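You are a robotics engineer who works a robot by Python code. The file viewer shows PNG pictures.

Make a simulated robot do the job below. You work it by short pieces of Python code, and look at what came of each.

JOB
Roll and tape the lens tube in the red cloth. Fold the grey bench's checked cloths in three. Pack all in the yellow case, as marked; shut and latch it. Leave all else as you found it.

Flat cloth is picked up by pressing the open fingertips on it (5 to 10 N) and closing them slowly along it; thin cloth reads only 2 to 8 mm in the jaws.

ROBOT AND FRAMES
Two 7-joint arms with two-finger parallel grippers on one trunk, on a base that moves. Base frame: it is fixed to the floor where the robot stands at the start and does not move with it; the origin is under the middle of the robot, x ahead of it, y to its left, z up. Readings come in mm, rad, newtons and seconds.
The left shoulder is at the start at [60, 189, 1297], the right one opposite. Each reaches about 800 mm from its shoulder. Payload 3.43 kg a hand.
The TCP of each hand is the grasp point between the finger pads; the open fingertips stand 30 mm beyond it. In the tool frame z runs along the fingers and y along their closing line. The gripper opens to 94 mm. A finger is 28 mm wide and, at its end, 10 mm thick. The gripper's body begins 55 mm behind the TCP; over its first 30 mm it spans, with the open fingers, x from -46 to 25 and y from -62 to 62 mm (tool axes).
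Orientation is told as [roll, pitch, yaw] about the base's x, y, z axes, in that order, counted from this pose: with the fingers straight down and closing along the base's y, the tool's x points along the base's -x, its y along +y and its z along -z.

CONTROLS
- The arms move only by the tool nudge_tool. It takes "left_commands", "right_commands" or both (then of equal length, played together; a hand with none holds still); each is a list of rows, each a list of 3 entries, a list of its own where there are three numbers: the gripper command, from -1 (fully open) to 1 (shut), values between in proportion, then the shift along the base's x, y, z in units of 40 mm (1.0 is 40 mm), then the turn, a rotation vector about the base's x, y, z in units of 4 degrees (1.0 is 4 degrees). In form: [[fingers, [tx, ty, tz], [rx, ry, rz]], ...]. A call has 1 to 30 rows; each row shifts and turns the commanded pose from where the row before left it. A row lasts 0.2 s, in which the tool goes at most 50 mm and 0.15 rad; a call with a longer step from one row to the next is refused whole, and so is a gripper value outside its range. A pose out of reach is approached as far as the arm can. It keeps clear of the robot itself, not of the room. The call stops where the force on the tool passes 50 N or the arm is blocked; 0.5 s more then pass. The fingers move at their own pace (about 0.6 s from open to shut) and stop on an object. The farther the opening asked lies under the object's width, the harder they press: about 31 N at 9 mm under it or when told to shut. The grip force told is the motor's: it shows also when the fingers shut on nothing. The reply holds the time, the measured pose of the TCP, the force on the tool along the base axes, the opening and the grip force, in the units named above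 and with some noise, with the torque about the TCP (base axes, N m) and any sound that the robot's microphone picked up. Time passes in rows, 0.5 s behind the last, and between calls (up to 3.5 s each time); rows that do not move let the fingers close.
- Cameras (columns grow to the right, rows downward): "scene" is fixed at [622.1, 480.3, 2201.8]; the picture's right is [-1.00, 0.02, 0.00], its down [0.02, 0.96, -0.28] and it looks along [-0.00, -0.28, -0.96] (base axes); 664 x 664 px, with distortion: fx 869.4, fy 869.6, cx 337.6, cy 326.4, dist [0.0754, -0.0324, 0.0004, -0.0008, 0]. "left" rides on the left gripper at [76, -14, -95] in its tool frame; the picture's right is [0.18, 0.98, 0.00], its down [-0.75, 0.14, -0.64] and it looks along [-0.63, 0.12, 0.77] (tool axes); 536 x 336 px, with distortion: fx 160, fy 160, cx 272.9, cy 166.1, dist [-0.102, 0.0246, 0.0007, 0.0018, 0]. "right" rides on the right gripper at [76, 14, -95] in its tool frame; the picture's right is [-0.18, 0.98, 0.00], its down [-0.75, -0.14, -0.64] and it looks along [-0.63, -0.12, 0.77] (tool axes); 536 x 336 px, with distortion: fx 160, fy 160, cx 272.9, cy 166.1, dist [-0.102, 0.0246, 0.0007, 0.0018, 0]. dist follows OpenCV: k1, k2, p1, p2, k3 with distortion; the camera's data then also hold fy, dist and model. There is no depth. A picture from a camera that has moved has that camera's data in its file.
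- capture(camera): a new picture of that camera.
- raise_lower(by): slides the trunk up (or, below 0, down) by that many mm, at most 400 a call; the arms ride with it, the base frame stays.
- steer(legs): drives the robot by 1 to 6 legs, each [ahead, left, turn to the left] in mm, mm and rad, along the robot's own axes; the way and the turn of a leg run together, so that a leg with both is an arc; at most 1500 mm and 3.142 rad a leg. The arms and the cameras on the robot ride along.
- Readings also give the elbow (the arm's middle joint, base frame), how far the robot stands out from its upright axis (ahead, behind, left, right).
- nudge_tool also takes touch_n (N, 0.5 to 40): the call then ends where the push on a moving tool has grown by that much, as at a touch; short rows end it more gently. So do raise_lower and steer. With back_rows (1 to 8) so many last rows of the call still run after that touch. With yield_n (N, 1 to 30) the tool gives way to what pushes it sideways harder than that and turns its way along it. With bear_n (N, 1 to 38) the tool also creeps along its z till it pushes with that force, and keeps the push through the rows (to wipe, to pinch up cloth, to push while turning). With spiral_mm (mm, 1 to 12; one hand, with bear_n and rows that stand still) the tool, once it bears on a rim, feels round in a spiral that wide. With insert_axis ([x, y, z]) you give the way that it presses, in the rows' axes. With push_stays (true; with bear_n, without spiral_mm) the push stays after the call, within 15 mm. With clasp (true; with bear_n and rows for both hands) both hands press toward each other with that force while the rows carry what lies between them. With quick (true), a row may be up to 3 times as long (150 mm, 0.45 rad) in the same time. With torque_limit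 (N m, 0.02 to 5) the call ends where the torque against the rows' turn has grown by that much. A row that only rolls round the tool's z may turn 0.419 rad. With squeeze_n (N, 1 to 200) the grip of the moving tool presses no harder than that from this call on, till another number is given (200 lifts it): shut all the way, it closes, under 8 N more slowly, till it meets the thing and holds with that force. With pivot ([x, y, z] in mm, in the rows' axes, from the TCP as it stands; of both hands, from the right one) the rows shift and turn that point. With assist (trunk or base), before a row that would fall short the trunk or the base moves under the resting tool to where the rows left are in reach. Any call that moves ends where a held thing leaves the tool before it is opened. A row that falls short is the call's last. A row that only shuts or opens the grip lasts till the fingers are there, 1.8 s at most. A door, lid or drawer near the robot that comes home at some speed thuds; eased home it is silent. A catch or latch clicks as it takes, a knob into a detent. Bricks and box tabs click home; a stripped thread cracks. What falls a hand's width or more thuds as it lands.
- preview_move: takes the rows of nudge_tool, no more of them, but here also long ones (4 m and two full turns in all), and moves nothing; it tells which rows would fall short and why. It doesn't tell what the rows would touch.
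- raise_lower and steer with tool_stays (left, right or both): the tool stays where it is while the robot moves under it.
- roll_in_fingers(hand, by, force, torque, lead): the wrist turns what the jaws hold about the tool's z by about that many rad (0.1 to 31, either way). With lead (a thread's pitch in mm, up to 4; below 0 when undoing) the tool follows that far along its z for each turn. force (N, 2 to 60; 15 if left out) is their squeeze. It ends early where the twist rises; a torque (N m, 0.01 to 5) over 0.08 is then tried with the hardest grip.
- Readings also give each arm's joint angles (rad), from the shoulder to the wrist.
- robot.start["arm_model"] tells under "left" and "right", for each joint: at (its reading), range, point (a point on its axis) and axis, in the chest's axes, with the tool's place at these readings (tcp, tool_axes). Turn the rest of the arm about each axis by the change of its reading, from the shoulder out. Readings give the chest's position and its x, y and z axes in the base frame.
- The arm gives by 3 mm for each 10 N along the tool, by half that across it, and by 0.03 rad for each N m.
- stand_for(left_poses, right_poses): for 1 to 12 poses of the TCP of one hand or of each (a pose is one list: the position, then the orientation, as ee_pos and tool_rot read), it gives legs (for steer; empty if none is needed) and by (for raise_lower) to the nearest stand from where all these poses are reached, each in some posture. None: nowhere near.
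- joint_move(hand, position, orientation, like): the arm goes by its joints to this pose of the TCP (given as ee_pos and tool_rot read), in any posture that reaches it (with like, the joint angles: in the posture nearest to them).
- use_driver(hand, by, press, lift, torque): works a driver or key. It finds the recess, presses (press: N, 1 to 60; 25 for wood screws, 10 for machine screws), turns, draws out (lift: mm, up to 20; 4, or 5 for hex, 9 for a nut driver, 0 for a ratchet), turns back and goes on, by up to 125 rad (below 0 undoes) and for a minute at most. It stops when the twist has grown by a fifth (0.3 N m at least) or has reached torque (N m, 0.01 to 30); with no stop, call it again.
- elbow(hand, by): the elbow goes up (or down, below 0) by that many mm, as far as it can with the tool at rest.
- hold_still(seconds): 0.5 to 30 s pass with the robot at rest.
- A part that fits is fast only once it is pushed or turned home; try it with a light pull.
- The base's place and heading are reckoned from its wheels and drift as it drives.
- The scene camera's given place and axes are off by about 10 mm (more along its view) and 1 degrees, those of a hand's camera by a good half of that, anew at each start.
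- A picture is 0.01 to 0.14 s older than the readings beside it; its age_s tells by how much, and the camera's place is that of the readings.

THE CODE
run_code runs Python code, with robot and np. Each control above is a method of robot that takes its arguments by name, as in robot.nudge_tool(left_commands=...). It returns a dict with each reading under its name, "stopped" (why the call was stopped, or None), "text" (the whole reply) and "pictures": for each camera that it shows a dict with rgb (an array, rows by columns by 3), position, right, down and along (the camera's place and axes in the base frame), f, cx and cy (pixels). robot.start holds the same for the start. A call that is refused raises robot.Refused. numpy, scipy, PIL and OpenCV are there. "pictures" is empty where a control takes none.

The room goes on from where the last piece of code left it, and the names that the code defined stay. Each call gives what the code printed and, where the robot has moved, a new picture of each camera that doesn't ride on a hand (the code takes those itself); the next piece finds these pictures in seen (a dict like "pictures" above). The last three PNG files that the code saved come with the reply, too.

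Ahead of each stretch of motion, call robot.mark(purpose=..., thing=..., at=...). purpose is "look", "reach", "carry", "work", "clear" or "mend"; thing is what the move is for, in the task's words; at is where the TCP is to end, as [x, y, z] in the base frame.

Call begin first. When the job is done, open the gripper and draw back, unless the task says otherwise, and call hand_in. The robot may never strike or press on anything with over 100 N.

Request:
begin()

```text
The code runs in /workdir/runs/start0.
clock: 0.0
left_ee_pos: [391.1, 431.2, 1100.0]
left_tool_rot: [-0.005, 0.007, -0.004]
left_wrist_force: [0.0, 0.0, 0.0]
left_moment: [0.0, 0.0, 0.0]
left_opening: 94.0
left_grip_force: 0.1
left_joint angles: [0.634, 0.564, 0.297, 1.677, 0.002, 0.613, -0.639]
left_elbow: [242.9, 324.1, 1509.0]
right_ee_pos: [402.2, -303.8, 1188.6]
right_tool_rot: [0.003, -0.004, -0.005]
right_wrist_force: [0.0, 0.0, 0.0]
right_moment: [0.0, 0.0, 0.0]
right_opening: 94.0
right_grip_force: 0.1
right_joint angles: [0.33, 0.342, 0.112, 1.967, 0.007, 0.719, -0.332]
right_elbow: [206.0, -239.0, 1573.8]
trunk travel left (down, up): [-869.0, 121.0]
robot x, y, heading: [-1.5, -1.7, 0.003]
stands out: [450.0, 230.0, 500.0, 370.0]
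chest position: [1.9, 0.6, 1296.9]
chest axes: [[1.0, 0.0, -0.0015], [0.0, 1.0, -0.0004], [0.0015, 0.0004, 1.0]]
at 0 s; pictures: scene
```

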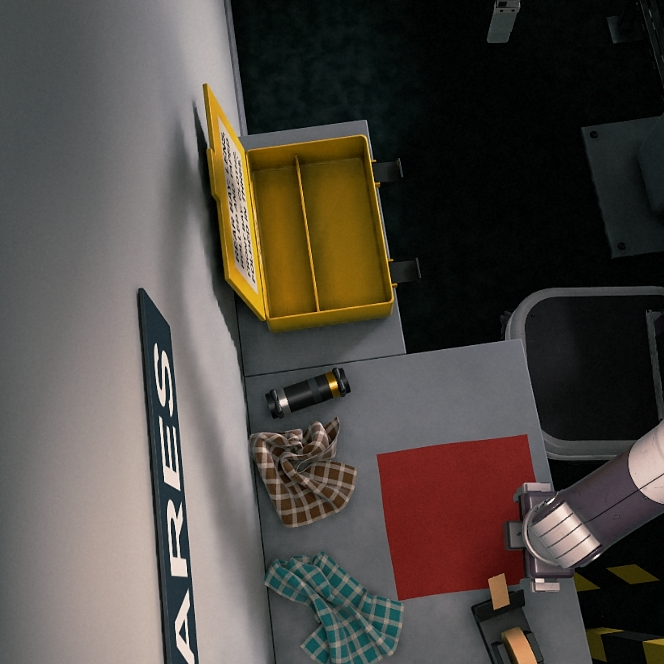

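```python
import cv2, json
from PIL import Image
print(robot.start.keys())
s=robot.start['pictures']['scene']
print({k:(v if k!='rgb' else v.shape) for k,v in s.items()})
def save(img,name,scale=1,crop=None):
    im=Image.fromarray(img)
    if crop: im=im.crop(crop)
    if scale!=1: im=im.resize((int(im.width*scale),int(im.height*scale)),Image.LANCZOS)
    im.save(name)
L=robot.capture(camera='left'); R=robot.capture(camera='right')
print(L['text'])
l=L['pictures']['left']; r=R['pictures']['right']
print({k:(v if k!='rgb' else v.shape) for k,v in l.items()})
save(l['rgb'],'l.png',2); save(r['rgb'],'r.png',2); save(s['rgb'],'s.png',2)
print(json.dumps(robot.start['arm_model']))
```

```text
dict_keys(['stopped', 'text', 'clock', 'left_ee_pos', 'left_tool_rot', 'left_wrist_force', 'left_moment', 'left_opening', 'left_grip_force', 'left_joint angles', 'left_elbow', 'right_ee_pos', 'right_tool_rot', 'right_wrist_force', 'right_moment', 'right_opening', 'right_grip_force', 'right_joint angles', 'right_elbow', 'trunk travel left (down, up)', 'robot x, y, heading', 'stands out', 'chest position', 'chest axes', 'pictures', 'arm_model'])
{'position': array([ 622.1,  480.3, 2201.8]), 'right': array([-0.9998,  0.0175,  0.    ]), 'down': array([ 0.0168,  0.9597, -0.2807]), 'along': array([-0.0049, -0.2807, -0.9598]), 'f': 869.4, 'cx': 337.6, 'cy': 326.4, 'fy': 869.6, 'dist': array([ 0.0754, -0.0324,  0.0004, -0.0008,  0.    ]), 'model': 'radial', 'age_s': 0.126, 'rgb': (664, 664, 3)}
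taken
{'position': array([ 316.2,  417.2, 1196.1]), 'right': array([-0.1807,  0.9835, -0.0048]), 'down': array([0.7579, 0.1424, 0.6366]), 'along': array([ 0.6268,  0.1114, -0.7711]), 'f': 160.0, 'cx': 272.9, 'cy': 166.1, 'fy': 160.0, 'dist': array([-0.102 ,  0.0246,  0.0007,  0.0018,  0.    ]), 'model': 'radial', 'age_s': 0.104, 'rgb': (336, 536, 3)}
{"left": {"at": [0.6339, 0.56322, 0.29601, 1.67691, 0.00244, 0.61261, -0.63914], "range": [[-2.25147, 2.25147], [-0.31416, 2.70526], [-0.45379, 1.65806], [0.03491, 2.56563], [-2.86234, 2.86234], [-2.00713, 0.95993], [-3.00197, 3.00197]], "point": [[58.2, 188.3, -99.4], [58.1, 188.3, 0.6], [126.2, 238.4, 134.9], [241.2, 323.0, 212.5], [303.9, 369.1, 161.2], [388.5, 431.2, 10.1], [388.2, 430.8, -59.9]], "axis": [[-0.0015, -0.0004, 1.0], [-0.5923, 0.8057, -0.0005], [-0.5923, 0.8057, -0.0005], [-0.5923, 0.8057, -0.0005], [-0.4597, -0.3374, 0.8215], [-0.5938, 0.8046, -0.0019], [0.0035, 0.0049, 1.0]], "slides": [false, false, false, false, false, false, false], "tcp": [387.8, 430.1, -194.9], "tool_axes": [[-1.0, 0.0033, 0.0035], [0.0033, 1.0, -0.0049], [-0.0035, -0.0049, -1.0]]}, "right": {"at": [0.33022, 0.34174, 0.11118, 1.96646, 0.00768, 0.7182, -0.33091], "range": [[-2.25147, 2.25147], [-0.31416, 2.70526], [-0.45379, 1.65806], [0.03491, 2.56563], [-2.86234, 2.86234], [-2.00713, 0.95993], [-3.00197, 3.00197]], "point": [[58.2, -189.3, -99.6], [58.1, -189.4, 0.4], [108.2, -206.7, 150.1], [203.2, -239.4, 277.8], [282.0, -266.3, 235.8], [397.2, -305.7, 98.0], [397.7, -305.4, 28.0]], "axis": [[0.0015, 0.0004, -1.0], [0.3242, 0.946, 0.0009], [0.3242, 0.946, 0.0009], [0.3242, 0.946, 0.0009], [0.6264, -0.2139, -0.7496], [0.3296, 0.9441, 0.0059], [0.0068, 0.0039, -1.0]], "slides": [false, false, false, false, false, false, false], "tcp":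 [398.6, -304.9, -107.0], "tool_axes": [[-1.0, 0.005, -0.0067], [0.005, 1.0, 0.0039], [0.0068, 0.0039, -1.0]]}}
at 0 s; pictures: l.png, r.png, s.png
```

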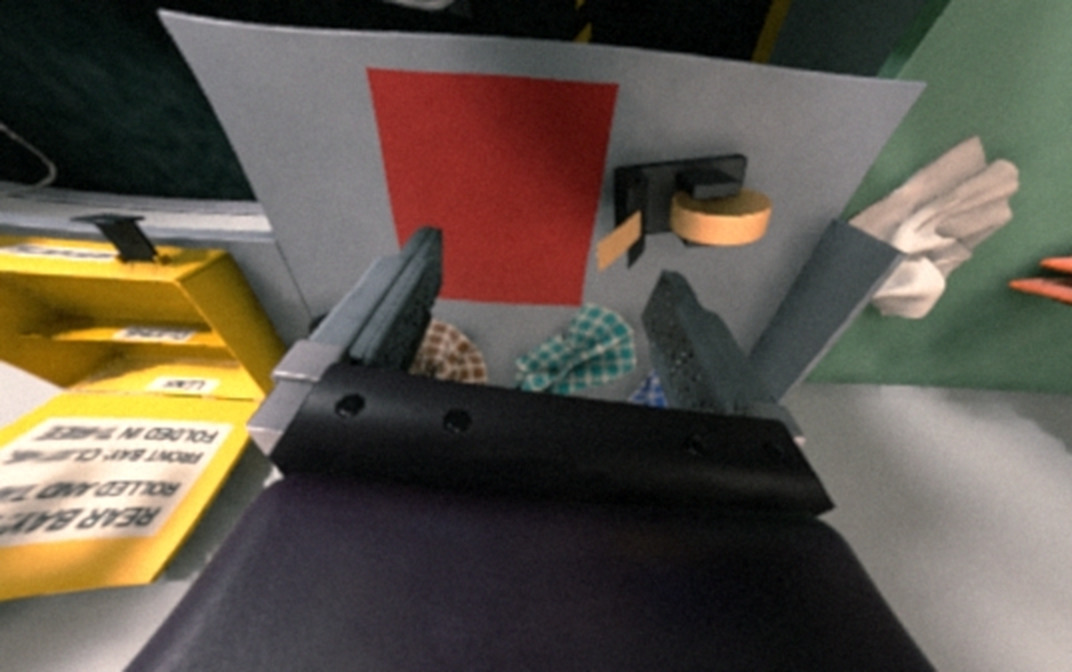

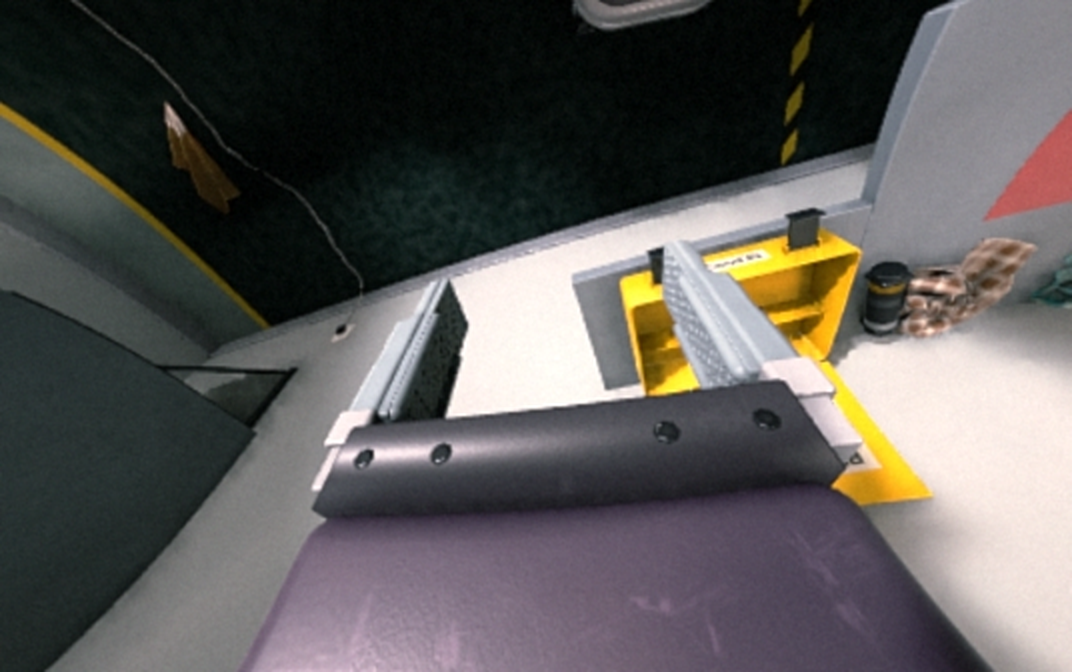

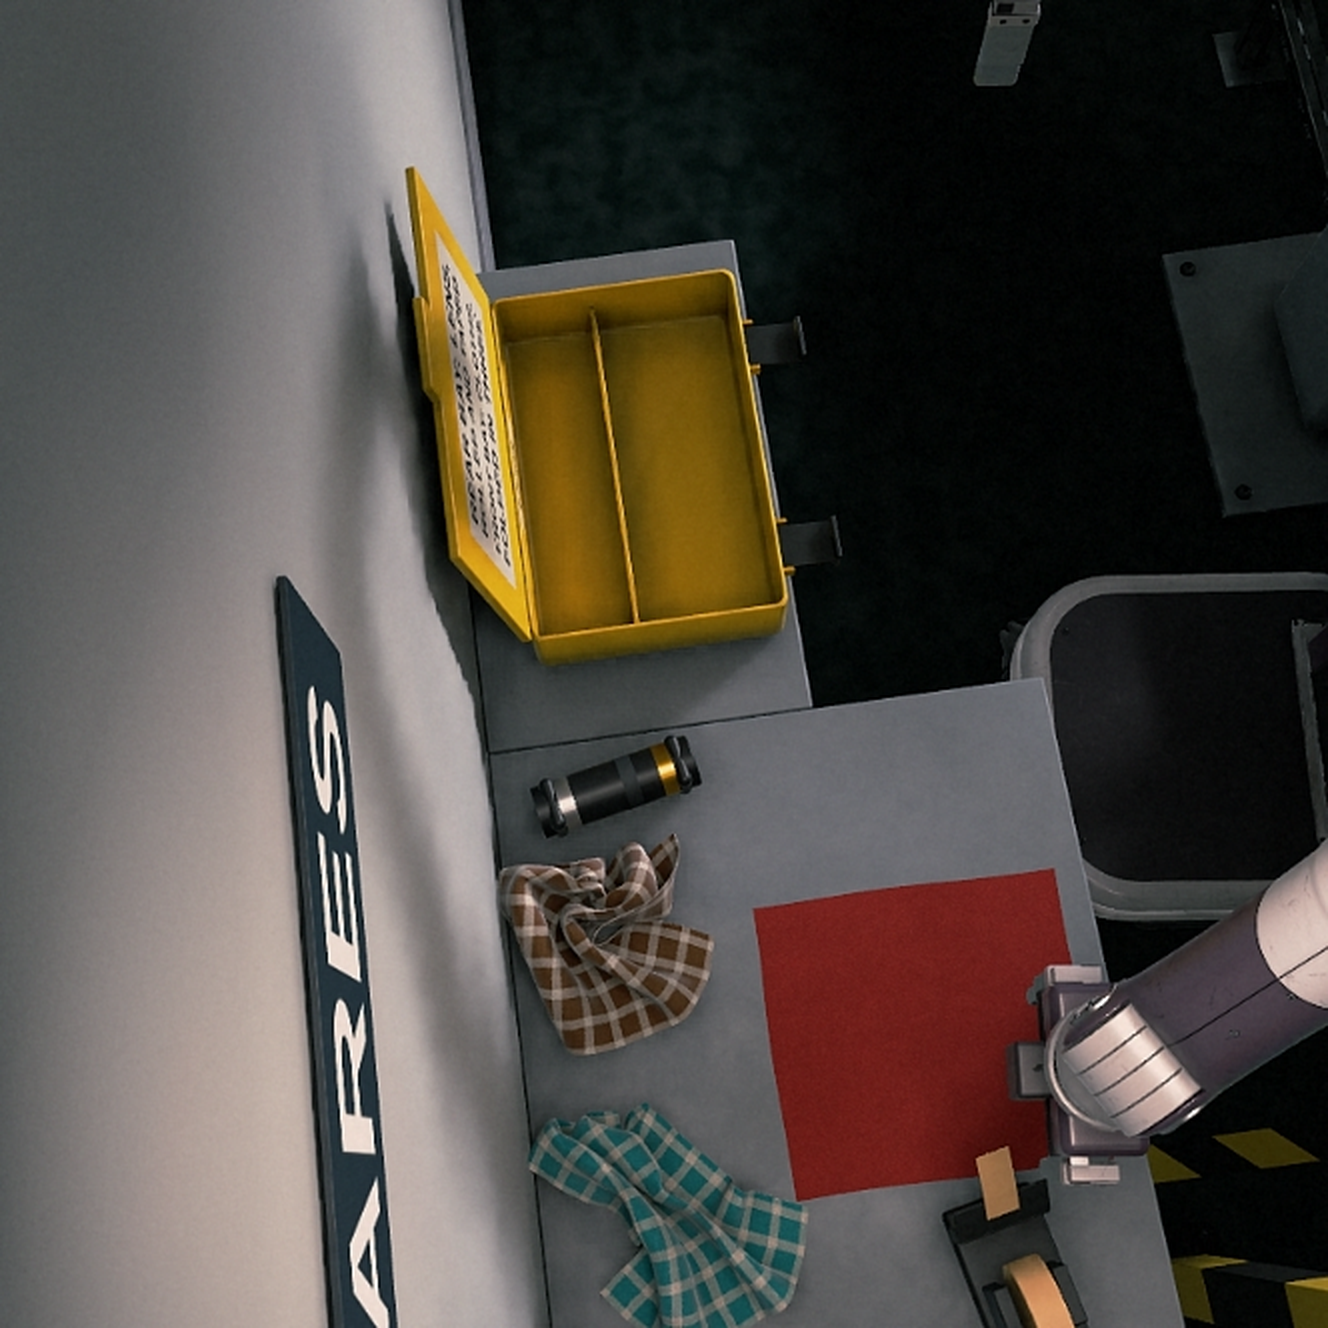

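```python
def K(c): return np.array([[c['f'],0,c['cx']],[0,c.get('fy',c['f']),c['cy']],[0,0,1.]])
def Rc(c):
    M=np.array([c['right'],c['down'],c['along']],float)
    u,_,vt=np.linalg.svd(M); return u@vt
def undist(c,uv):
    uv=np.atleast_2d(np.array(uv,float))
    k1,k2,p1,p2,k3=c['dist']
    xd=(uv[:,0]-c['cx'])/c['f']; yd=(uv[:,1]-c['cy'])/c.get('fy',c['f'])
    x=xd.copy(); y=yd.copy()
    for i in range(100):
        r2=x*x+y*y; k=1+k1*r2+k2*r2*r2+k3*r2**3
        dx=2*p1*x*y+p2*(r2+2*x*x); dy=p1*(r2+2*y*y)+2*p2*x*y
        x=0.5*x+0.5*(xd-dx)/k; y=0.5*y+0.5*(yd-dy)/k
    return x,y
def ray(c,uv):
    x,y=undist(c,uv)
    d=np.stack([x,y,np.ones_like(x)],1)@Rc(c)
    return d/np.linalg.norm(d,axis=1,keepdims=True)
def onz(c,uv,z):
    d=ray(c,uv); p=np.array(c['position'])
    t=(z-p[2])/d[:,2]
    return (p+d*t[:,None]).squeeze()
def proj(c,P):
    P=np.atleast_2d(np.array(P,float)); q=(P-np.array(c['position']))@Rc(c).T
    x=q[:,0]/q[:,2]; y=q[:,1]/q[:,2]
    k1,k2,p1,p2,k3=c['dist']; r2=x*x+y*y; k=1+k1*r2+k2*r2*r2+k3*r2**3
    xd=x*k+2*p1*x*y+p2*(r2+2*x*x); yd=y*k+p1*(r2+2*y*y)+2*p2*x*y
    o=np.stack([c['cx']+c['f']*xd,c['cy']+c.get('fy',c['f'])*yd],1)
    o[q[:,2]<=1]=-1e4
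    return o
def tri(obs):
    A=np.zeros((3,3)); b=np.zeros(3); ls=[]
    for c,uv in obs:
        d=ray(c,uv)[0]; M=np.eye(3)-np.outer(d,d); A+=M; b+=M@np.array(c['position']); ls.append((M,np.array(c['position'])))
    P=np.linalg.solve(A,b)
    return P.round(1),[round(float(np.linalg.norm(M@(P-p))),1) for M,p in ls]
s0,l0,r0=s,l,r
for nm,a,b in [('red far right',(377,454.5),(405/2,300/2)),('red near right',(527.5,434.5),(367/2,68/2)),('red far left',(398,600),(582/2,305/2)),('bench near right',(521,339.5),(158/2,9/2))]:
    print(nm,tri([(s,a),(l,b)]))
print(tri([(s,(377,454.5)),(r,(985/2,219/2))]))
save(np.rot90(l['rgb'],2).copy(),'l.png',3)
save(np.rot90(s['rgb'][70:350,180:440],3).copy(),'s.png',5)
save(np.rot90(r['rgb'],2).copy(),'r.png',5,(0,50,300,300))
```

```text
red far right (array([557.1, 291.3, 878.6]), [5.9, 5.9])
red near right (array([328.2, 269.4, 876.7]), [0.4, 0.4])
red far left (array([534.8, 504.3, 862. ]), [1.9, 1.9])
bench near right (array([323.5, 116.9, 870.3]), [1.8, 1.8])
(array([568.3, 292.3, 875. ]), [10.3, 10.3])
at 0 s; pictures: l.png, s.png, r.png
```

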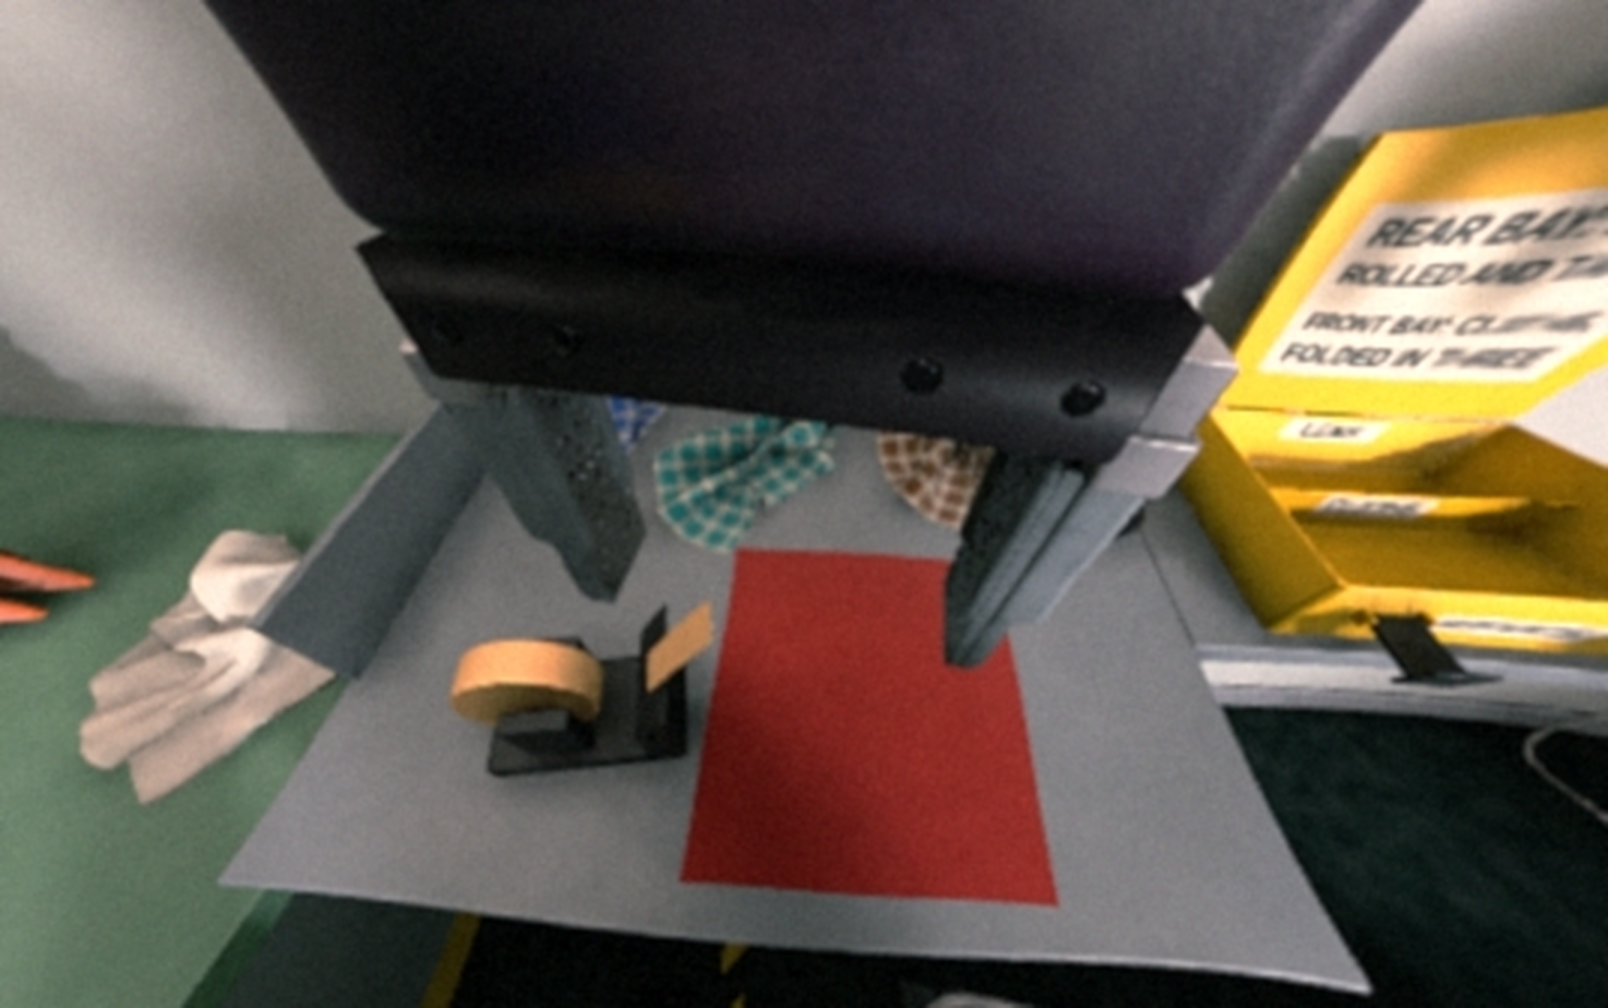

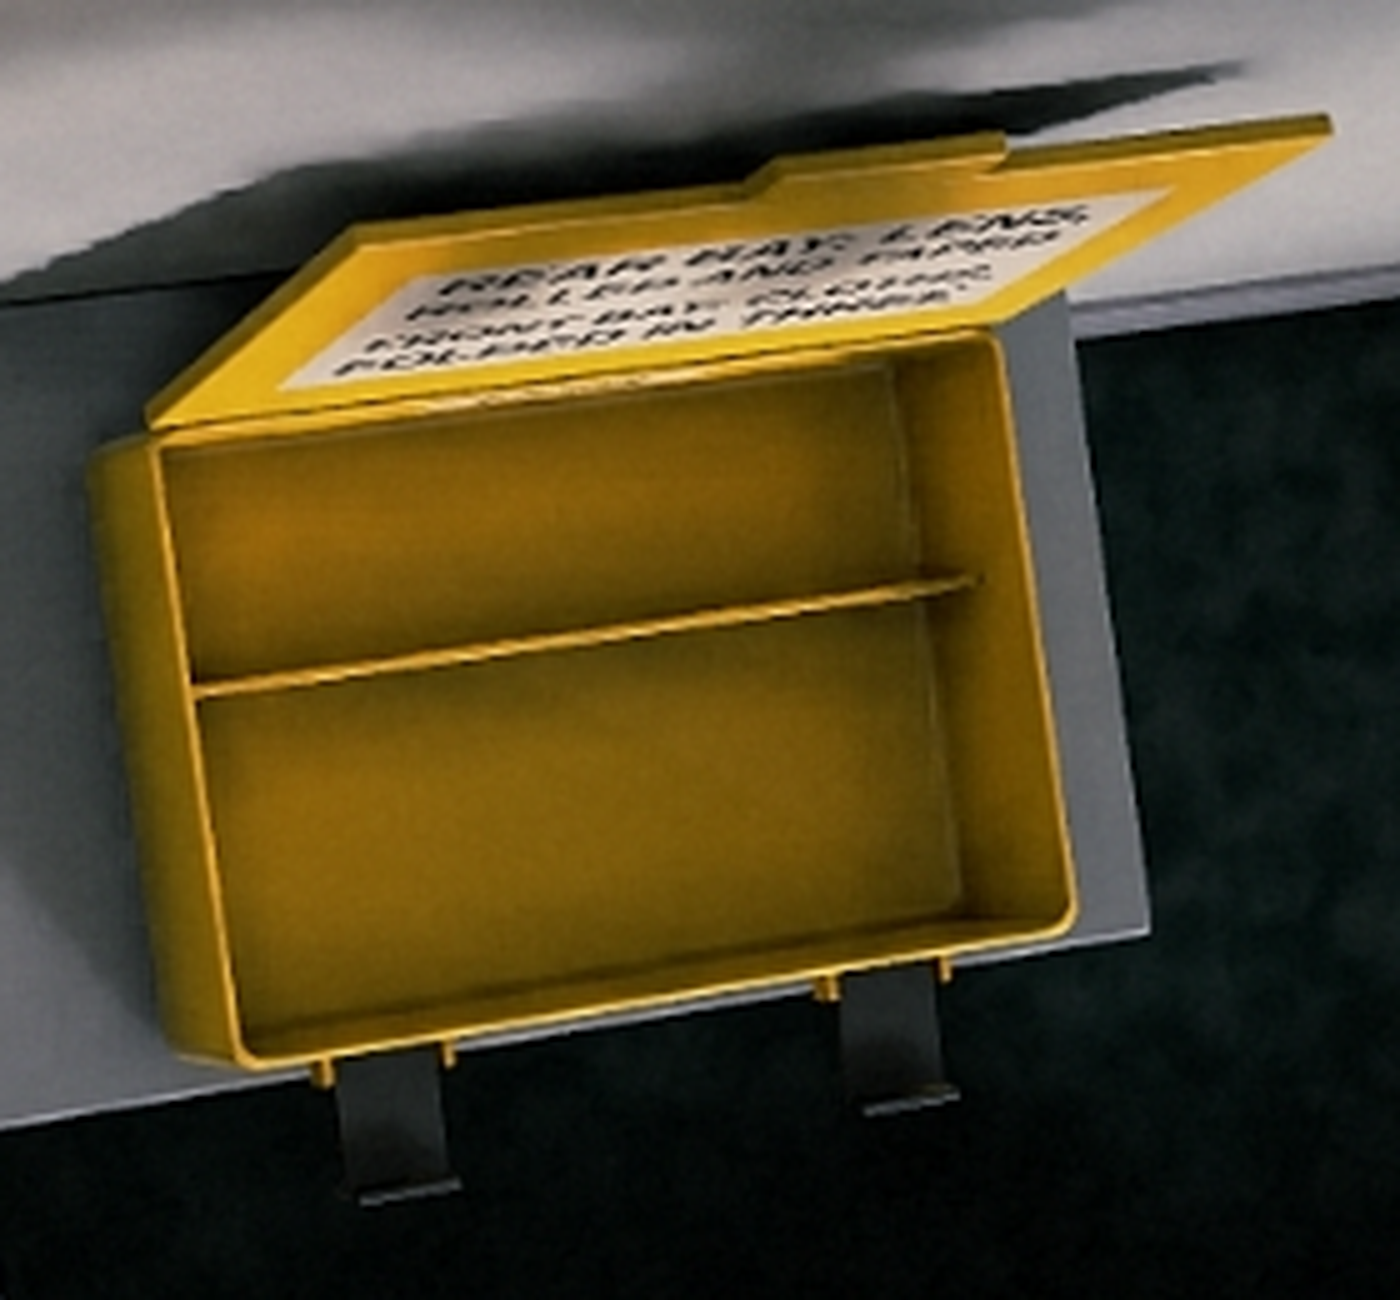

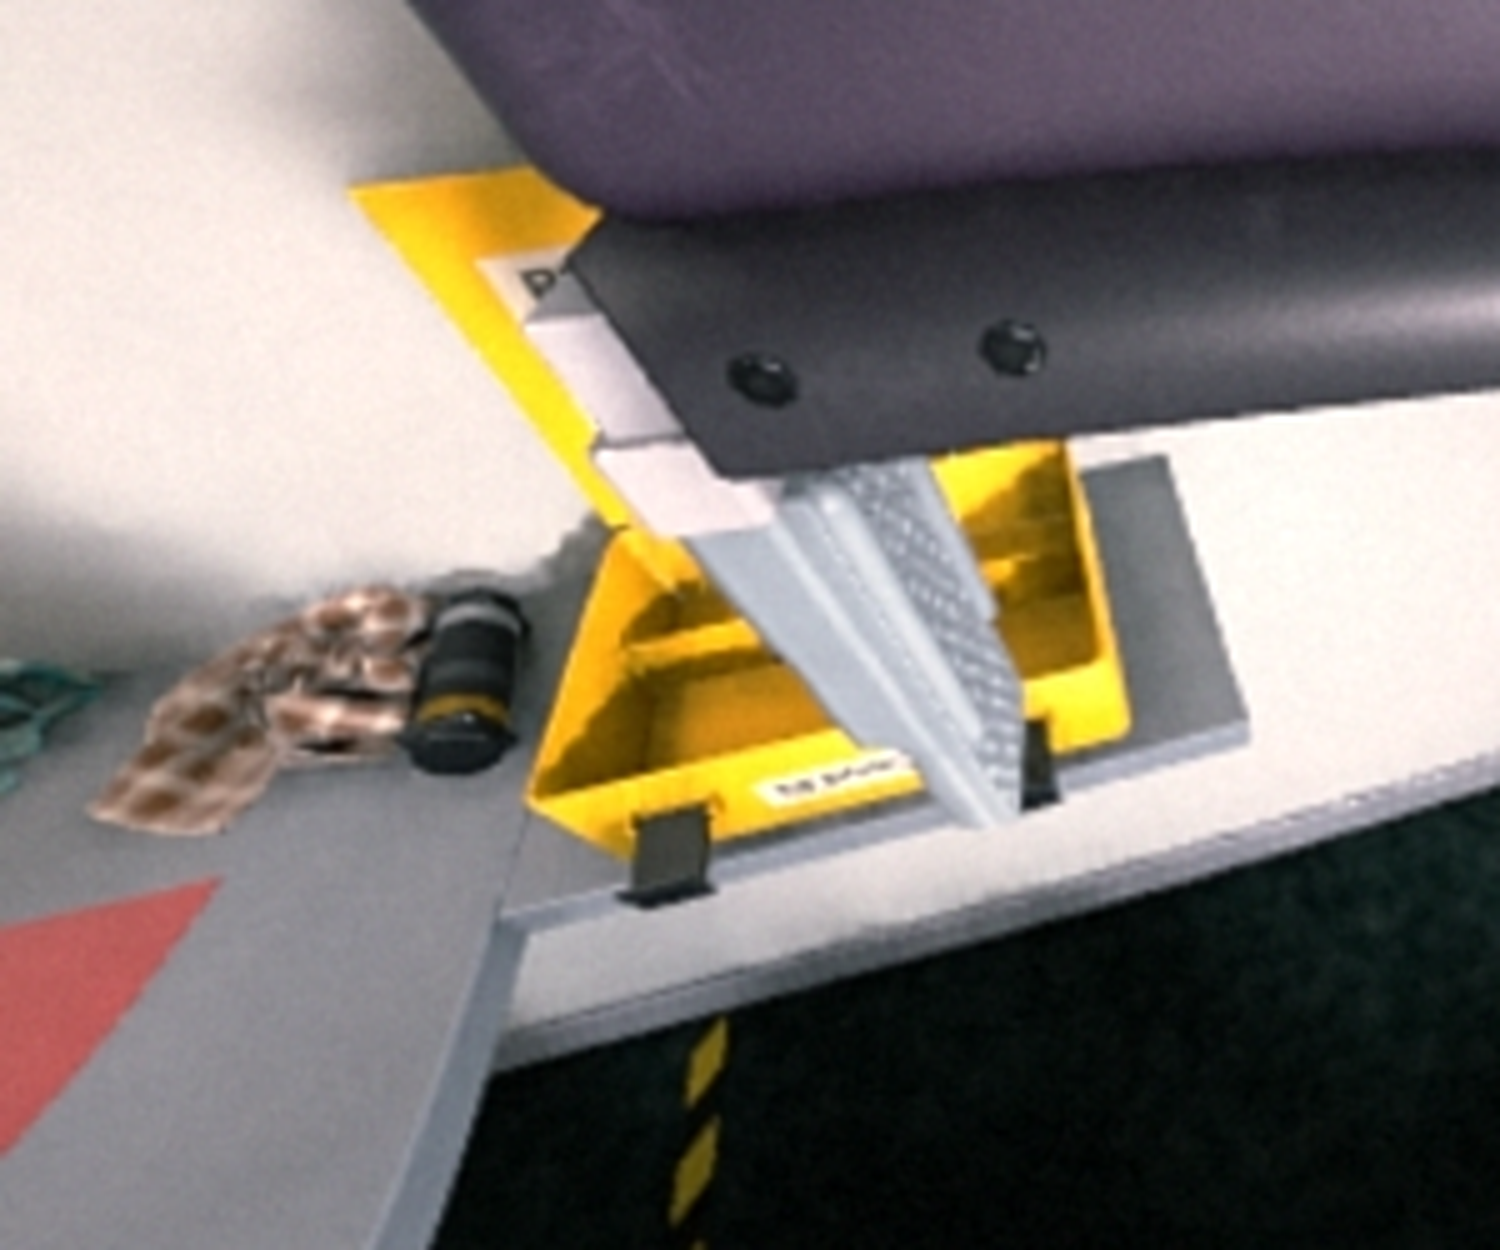

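```python
def ortho(c,z,xr,yr,sc=2,grid=50,name=None,pts=None,gain=1.0):
    xs=np.arange(xr[1],xr[0],-1/sc); ys=np.arange(yr[1],yr[0],-1/sc)
    X,Y=np.meshgrid(xs,ys,indexing='ij')
    P=np.stack([X.ravel(),Y.ravel(),np.full(X.size,z)],1)
    uv=proj(c,P).astype(np.float32)
    q=(P-np.array(c['position']))@Rc(c).T
    bad=(q[:,0]**2+q[:,1]**2)/q[:,2]**2>6.5
    uv[bad]=-1e4
    im=cv2.remap(c['rgb'],uv[:,0].reshape(X.shape),uv[:,1].reshape(X.shape),cv2.INTER_CUBIC)
    im=np.clip(im*gain,0,255).astype(np.uint8)
    if grid:
        ov=im.copy()
        for x in range(int(np.ceil(xr[0]/grid))*grid,int(xr[1]),grid):
            v=int(round((xr[1]-x)*sc)); cv2.line(ov,(0,v),(im.shape[1],v),(255,255,255),1)
        for y in range(int(np.ceil(yr[0]/grid))*grid,int(yr[1]),grid):
            u=int(round((yr[1]-y)*sc)); cv2.line(ov,(u,0),(u,im.shape[0]),(255,255,255),1)
        im=cv2.addWeighted(ov,0.3,im,0.7,0)
        for x in range(int(np.ceil(xr[0]/grid))*grid,int(xr[1]),grid):
            v=int(round((xr[1]-x)*sc)); cv2.putText(im,str(x),(2,v-2),0,0.5,(255,255,0),1)
        for y in range(int(np.ceil(yr[0]/grid))*grid,int(yr[1]),grid):
            u=int(round((yr[1]-y)*sc)); cv2.putText(im,str(y),(u+2,14),0,0.5,(0,255,255),1)
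    if pts is not None:
        for p in pts: cv2.circle(im,(int(round((yr[1]-p[1])*sc)),int(round((xr[1]-p[0])*sc))),4,(255,0,255),1)
    if name: Image.fromarray(im).save(name)
    return im
ortho(s,870,(250,850),(-300,650),1.6,name='s.png',gain=1.3)
ortho(l,870,(200,900),(0,1000),1.5,name='l.png');
```

```text
at 0 s; pictures: s.png, l.png
```

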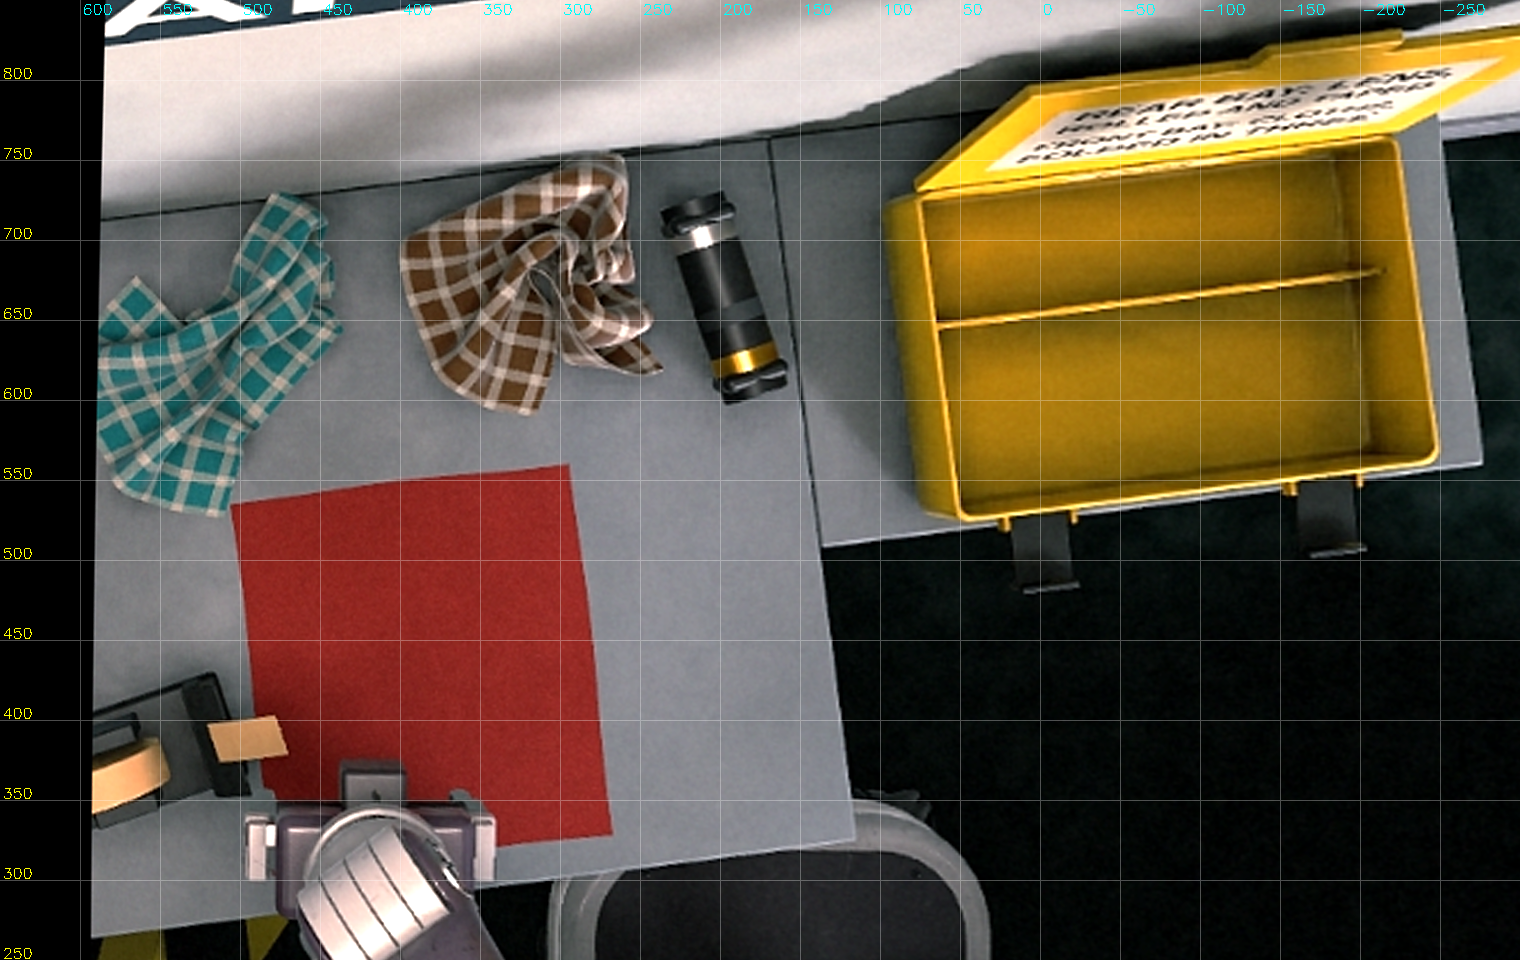

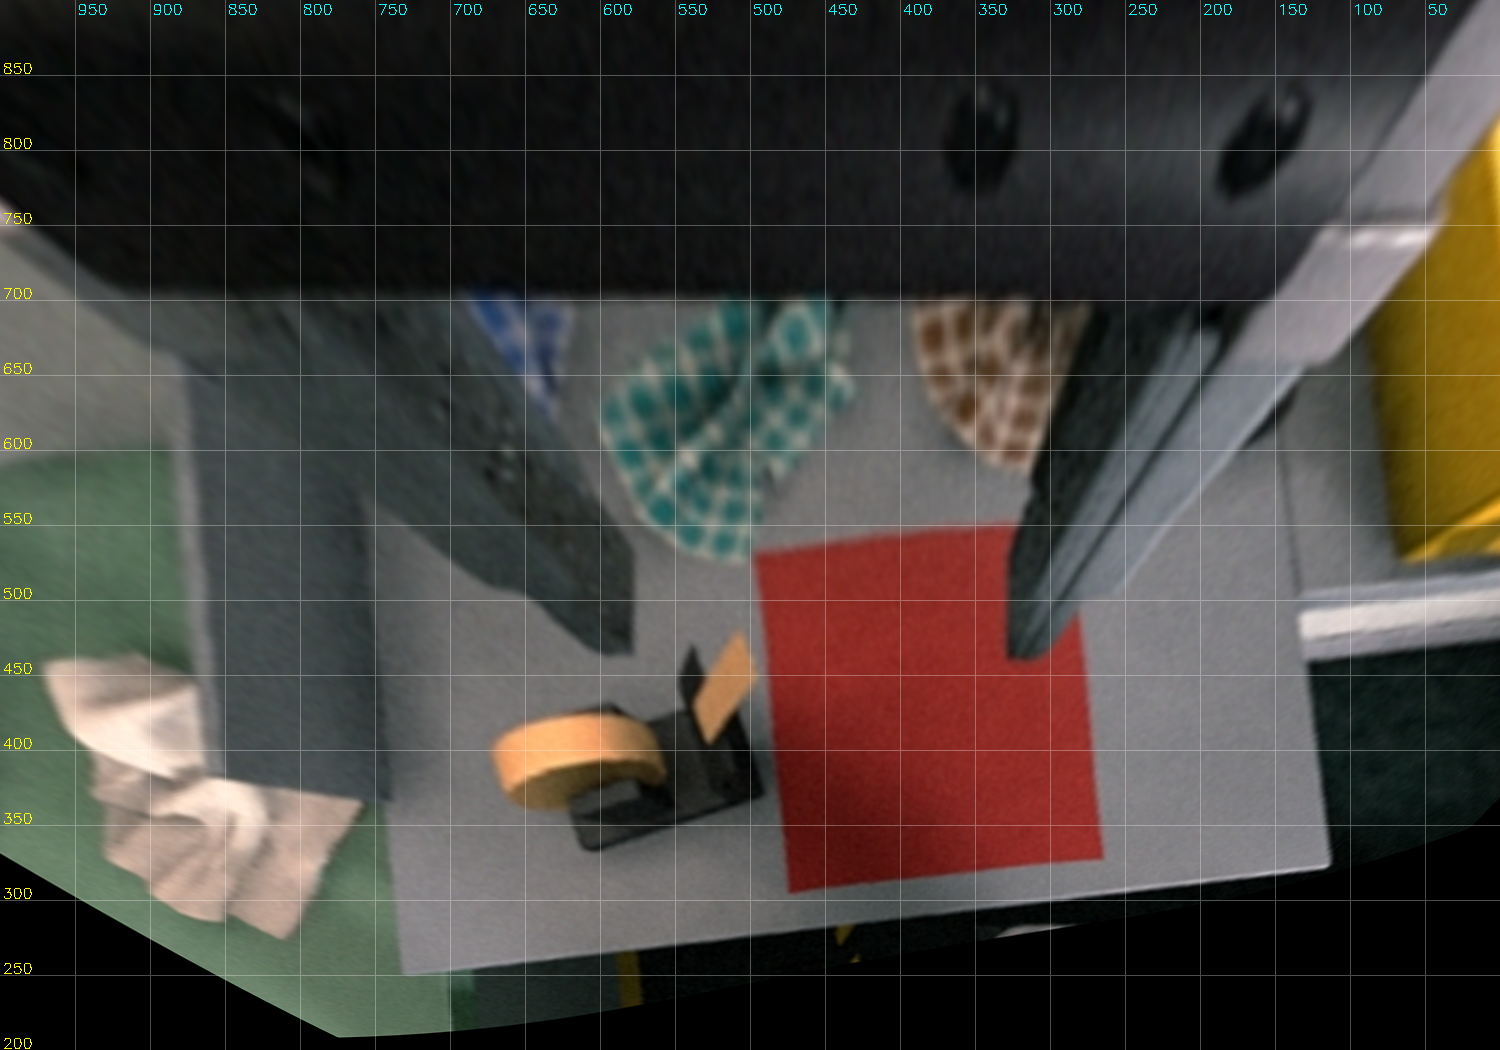

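```python
import time
def avgcap(cam,n=4):
    cs=[robot.capture(camera=cam)['pictures'][cam] for i in range(n)]
    c=dict(cs[-1]); c['rgb']=np.mean([x['rgb'].astype(float) for x in cs],0).round().astype(np.uint8)
    c['position']=np.mean([x['position'] for x in cs],0)
    return c
s=avgcap('scene',6); l=avgcap('left',6); r=avgcap('right',6)
s0,l0,r0=s,l,r
g=lambda im,p=0.5:(255*(im/255.)**p).astype(np.uint8)
a=np.vstack([np.rot90(g(l['rgb']),2),np.rot90(g(r['rgb']),2)])
save(np.hstack([np.pad(np.rot90(g(s['rgb']),3),((0,8),(0,0),(0,0))),a]),'a.png',1.5)
t1=cv2.resize(s['rgb'][355:430,255:360],None,fx=8,fy=8,interpolation=cv2.INTER_CUBIC)
t2=cv2.resize(s['rgb'][564:664,455:560],None,fx=8,fy=8,interpolation=cv2.INTER_CUBIC)
save(g(np.vstack([t1,t2]),0.7),'b.png')
save(g(np.rot90(l['rgb'][65:145,285:395],2),0.7),'c.png',10)
```

```text
at 0 s; pictures: a.png, b.png, c.png
```

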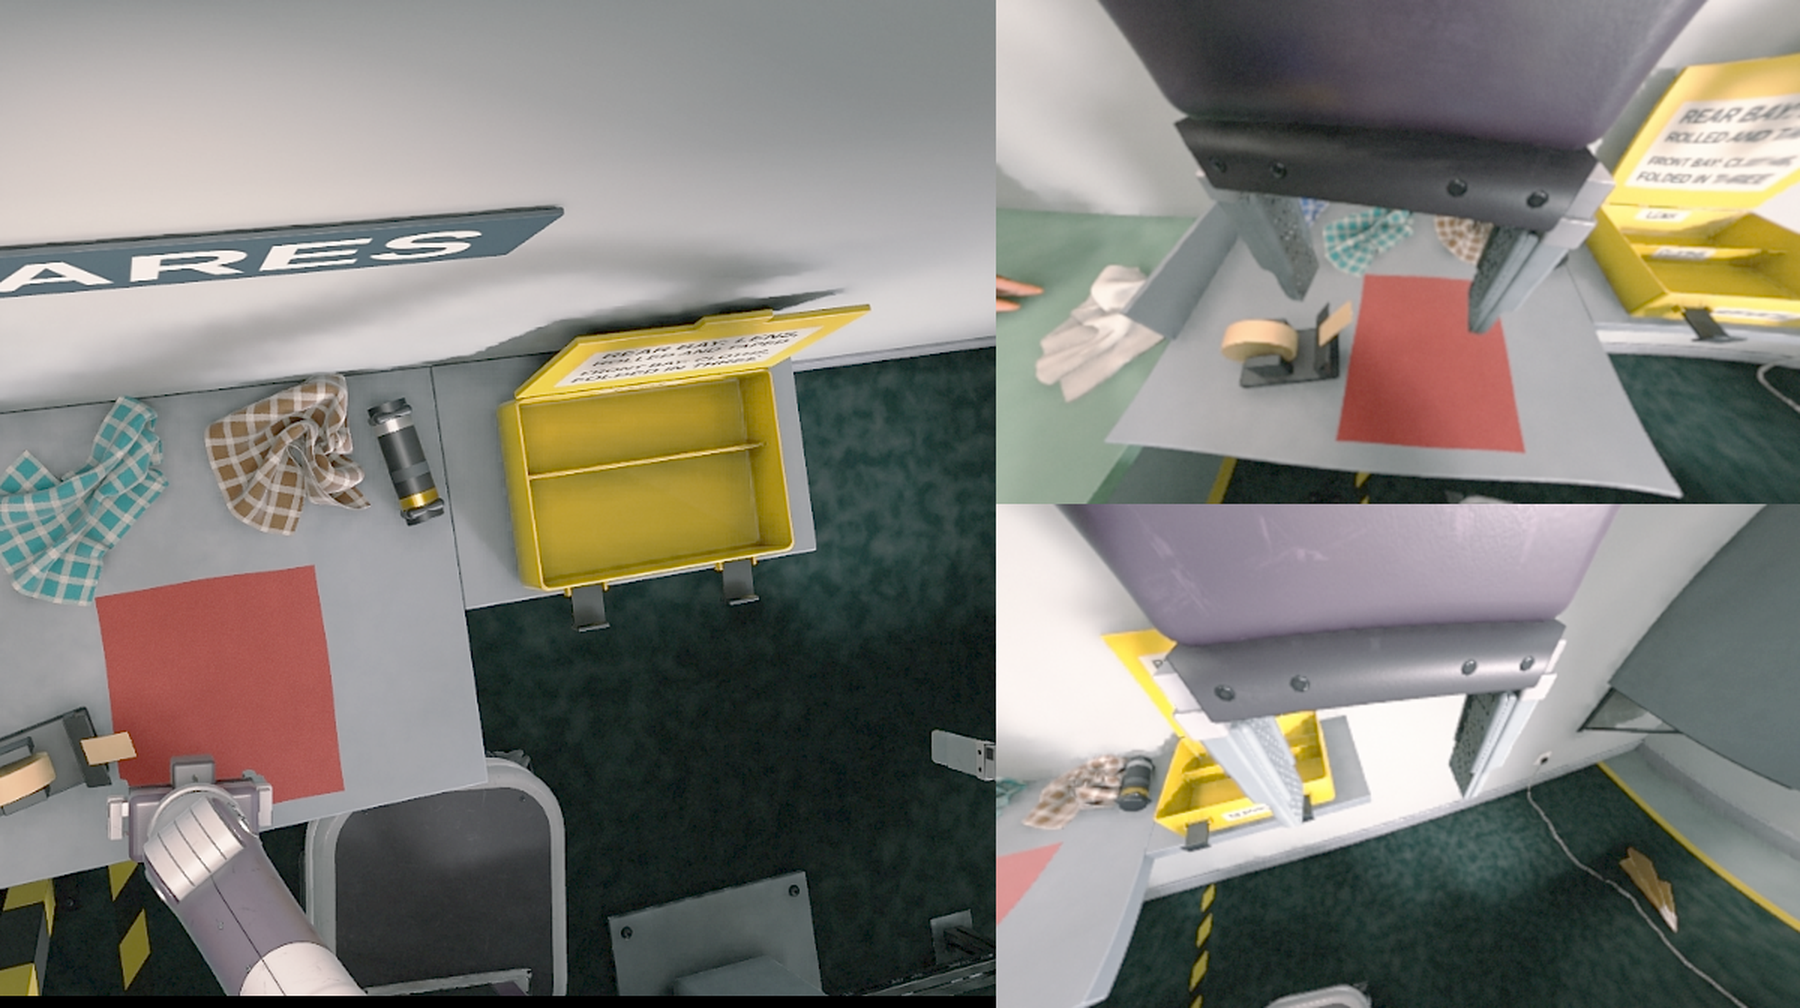

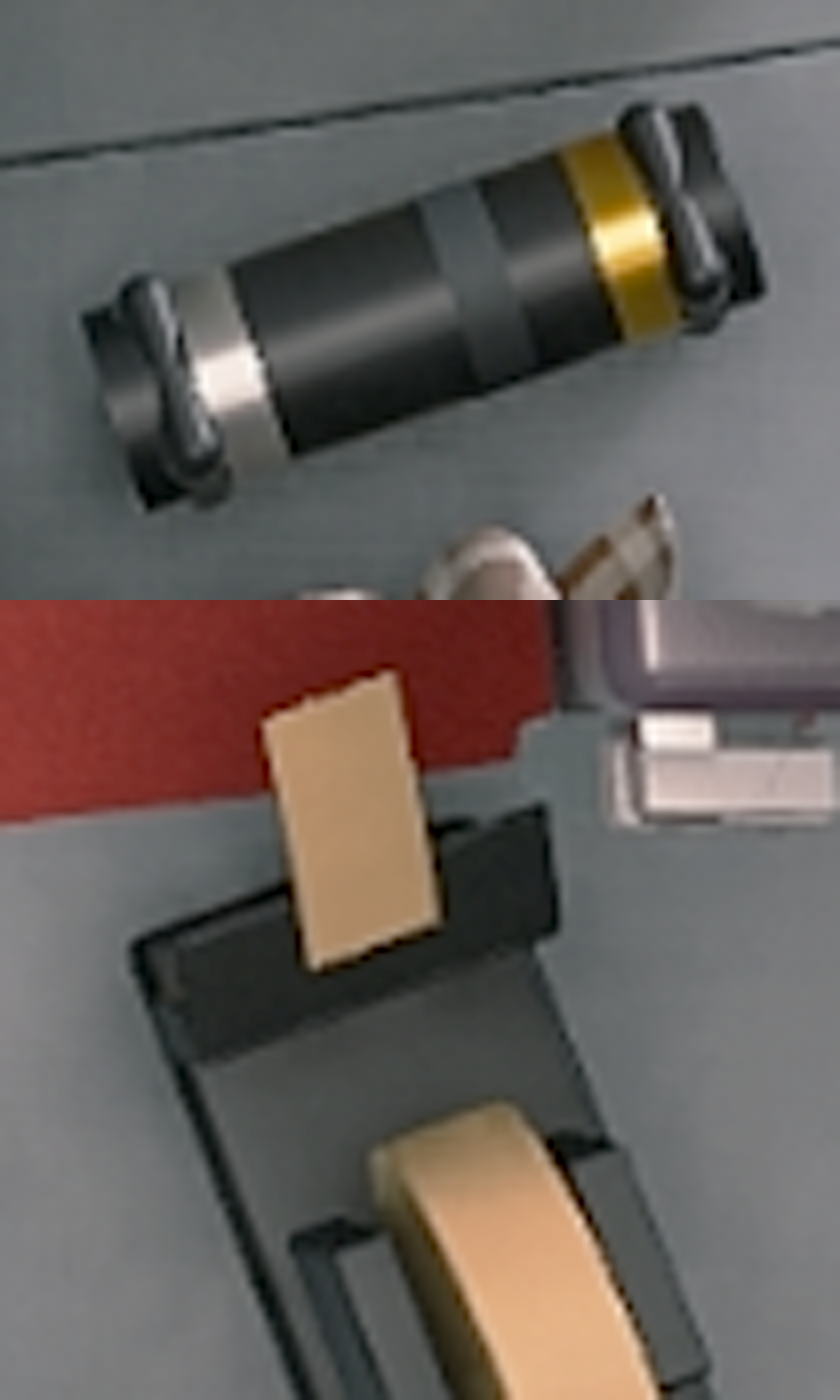

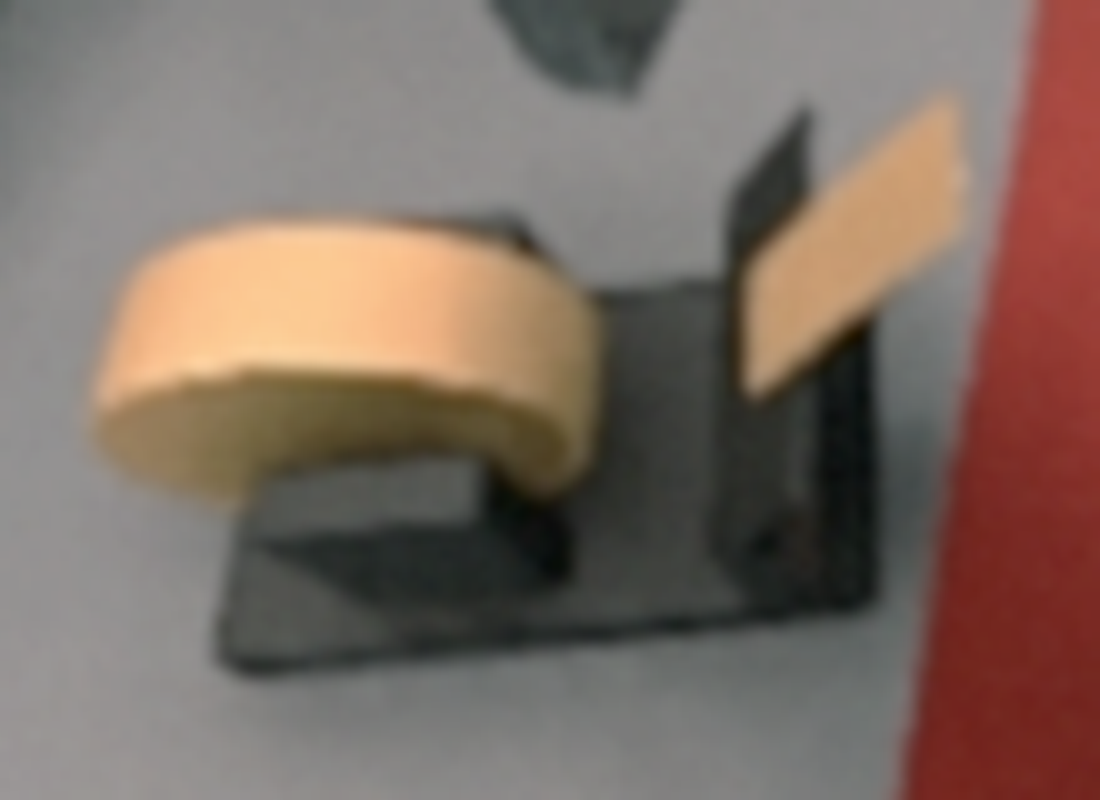

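```python
for nm,a,b in [('tape tip far',(487.25,578.5),(299,135.7)),('tape tip near',(504.25,572),(298,121.3)),('root far',(493.25,610),(320,118.5)),('root near',(509.9,603.75),(319.5,104.3))]:
    print(nm,tri([(s,a),(l,b)]))
def zoom(c,box,k,name=None,rot=0,gam=0.75,step=10):
    x0,y0,x1,y1=box
    im=cv2.resize(g(c['rgb'][y0:y1,x0:x1],gam),None,fx=k,fy=k,interpolation=cv2.INTER_CUBIC)
    H,W=im.shape[:2]
    if rot==2: im=np.rot90(im,2).copy()
    ov=im.copy(); lab=[]
    for u in range(-(-x0//step)*step,x1,step):
        X=int((u-x0+0.5)*k); X=W-1-X if rot==2 else X
        cv2.line(ov,(X,0),(X,H),(0,255,255),1); lab.append((str(u),(X+1,12)))
    for v in range(-(-y0//step)*step,y1,step):
        Y=int((v-y0+0.5)*k); Y=H-1-Y if rot==2 else Y
        cv2.line(ov,(0,Y),(W,Y),(0,255,255),1); lab.append((str(v),(1,Y-2)))
    im=cv2.addWeighted(ov,0.22,im,0.78,0)
    for t,p in lab: cv2.putText(im,t,p,0,0.42,(255,0,255),1)
    if name: Image.fromarray(im).save(name)
    return im
zoom(s,(190,70,430,345),5,'a.png',step=20)
zoom(l,(0,90,170,310),6,'b.png',2,step=20)
zoom(r,(270,90,480,270),6,'c.png',2,step=20);
```

```text
tape tip far (array([422.8, 476.8, 984.4]), [1.6, 1.6])
tape tip near (array([400. , 468.7, 986.7]), [1.7, 1.7])
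root far (array([409.3, 518. , 931.9]), [1.8, 1.8])
root near (array([385.9, 509.6, 930.1]), [2.4, 2.4])
at 0 s; pictures: a.png, b.png, c.png
```

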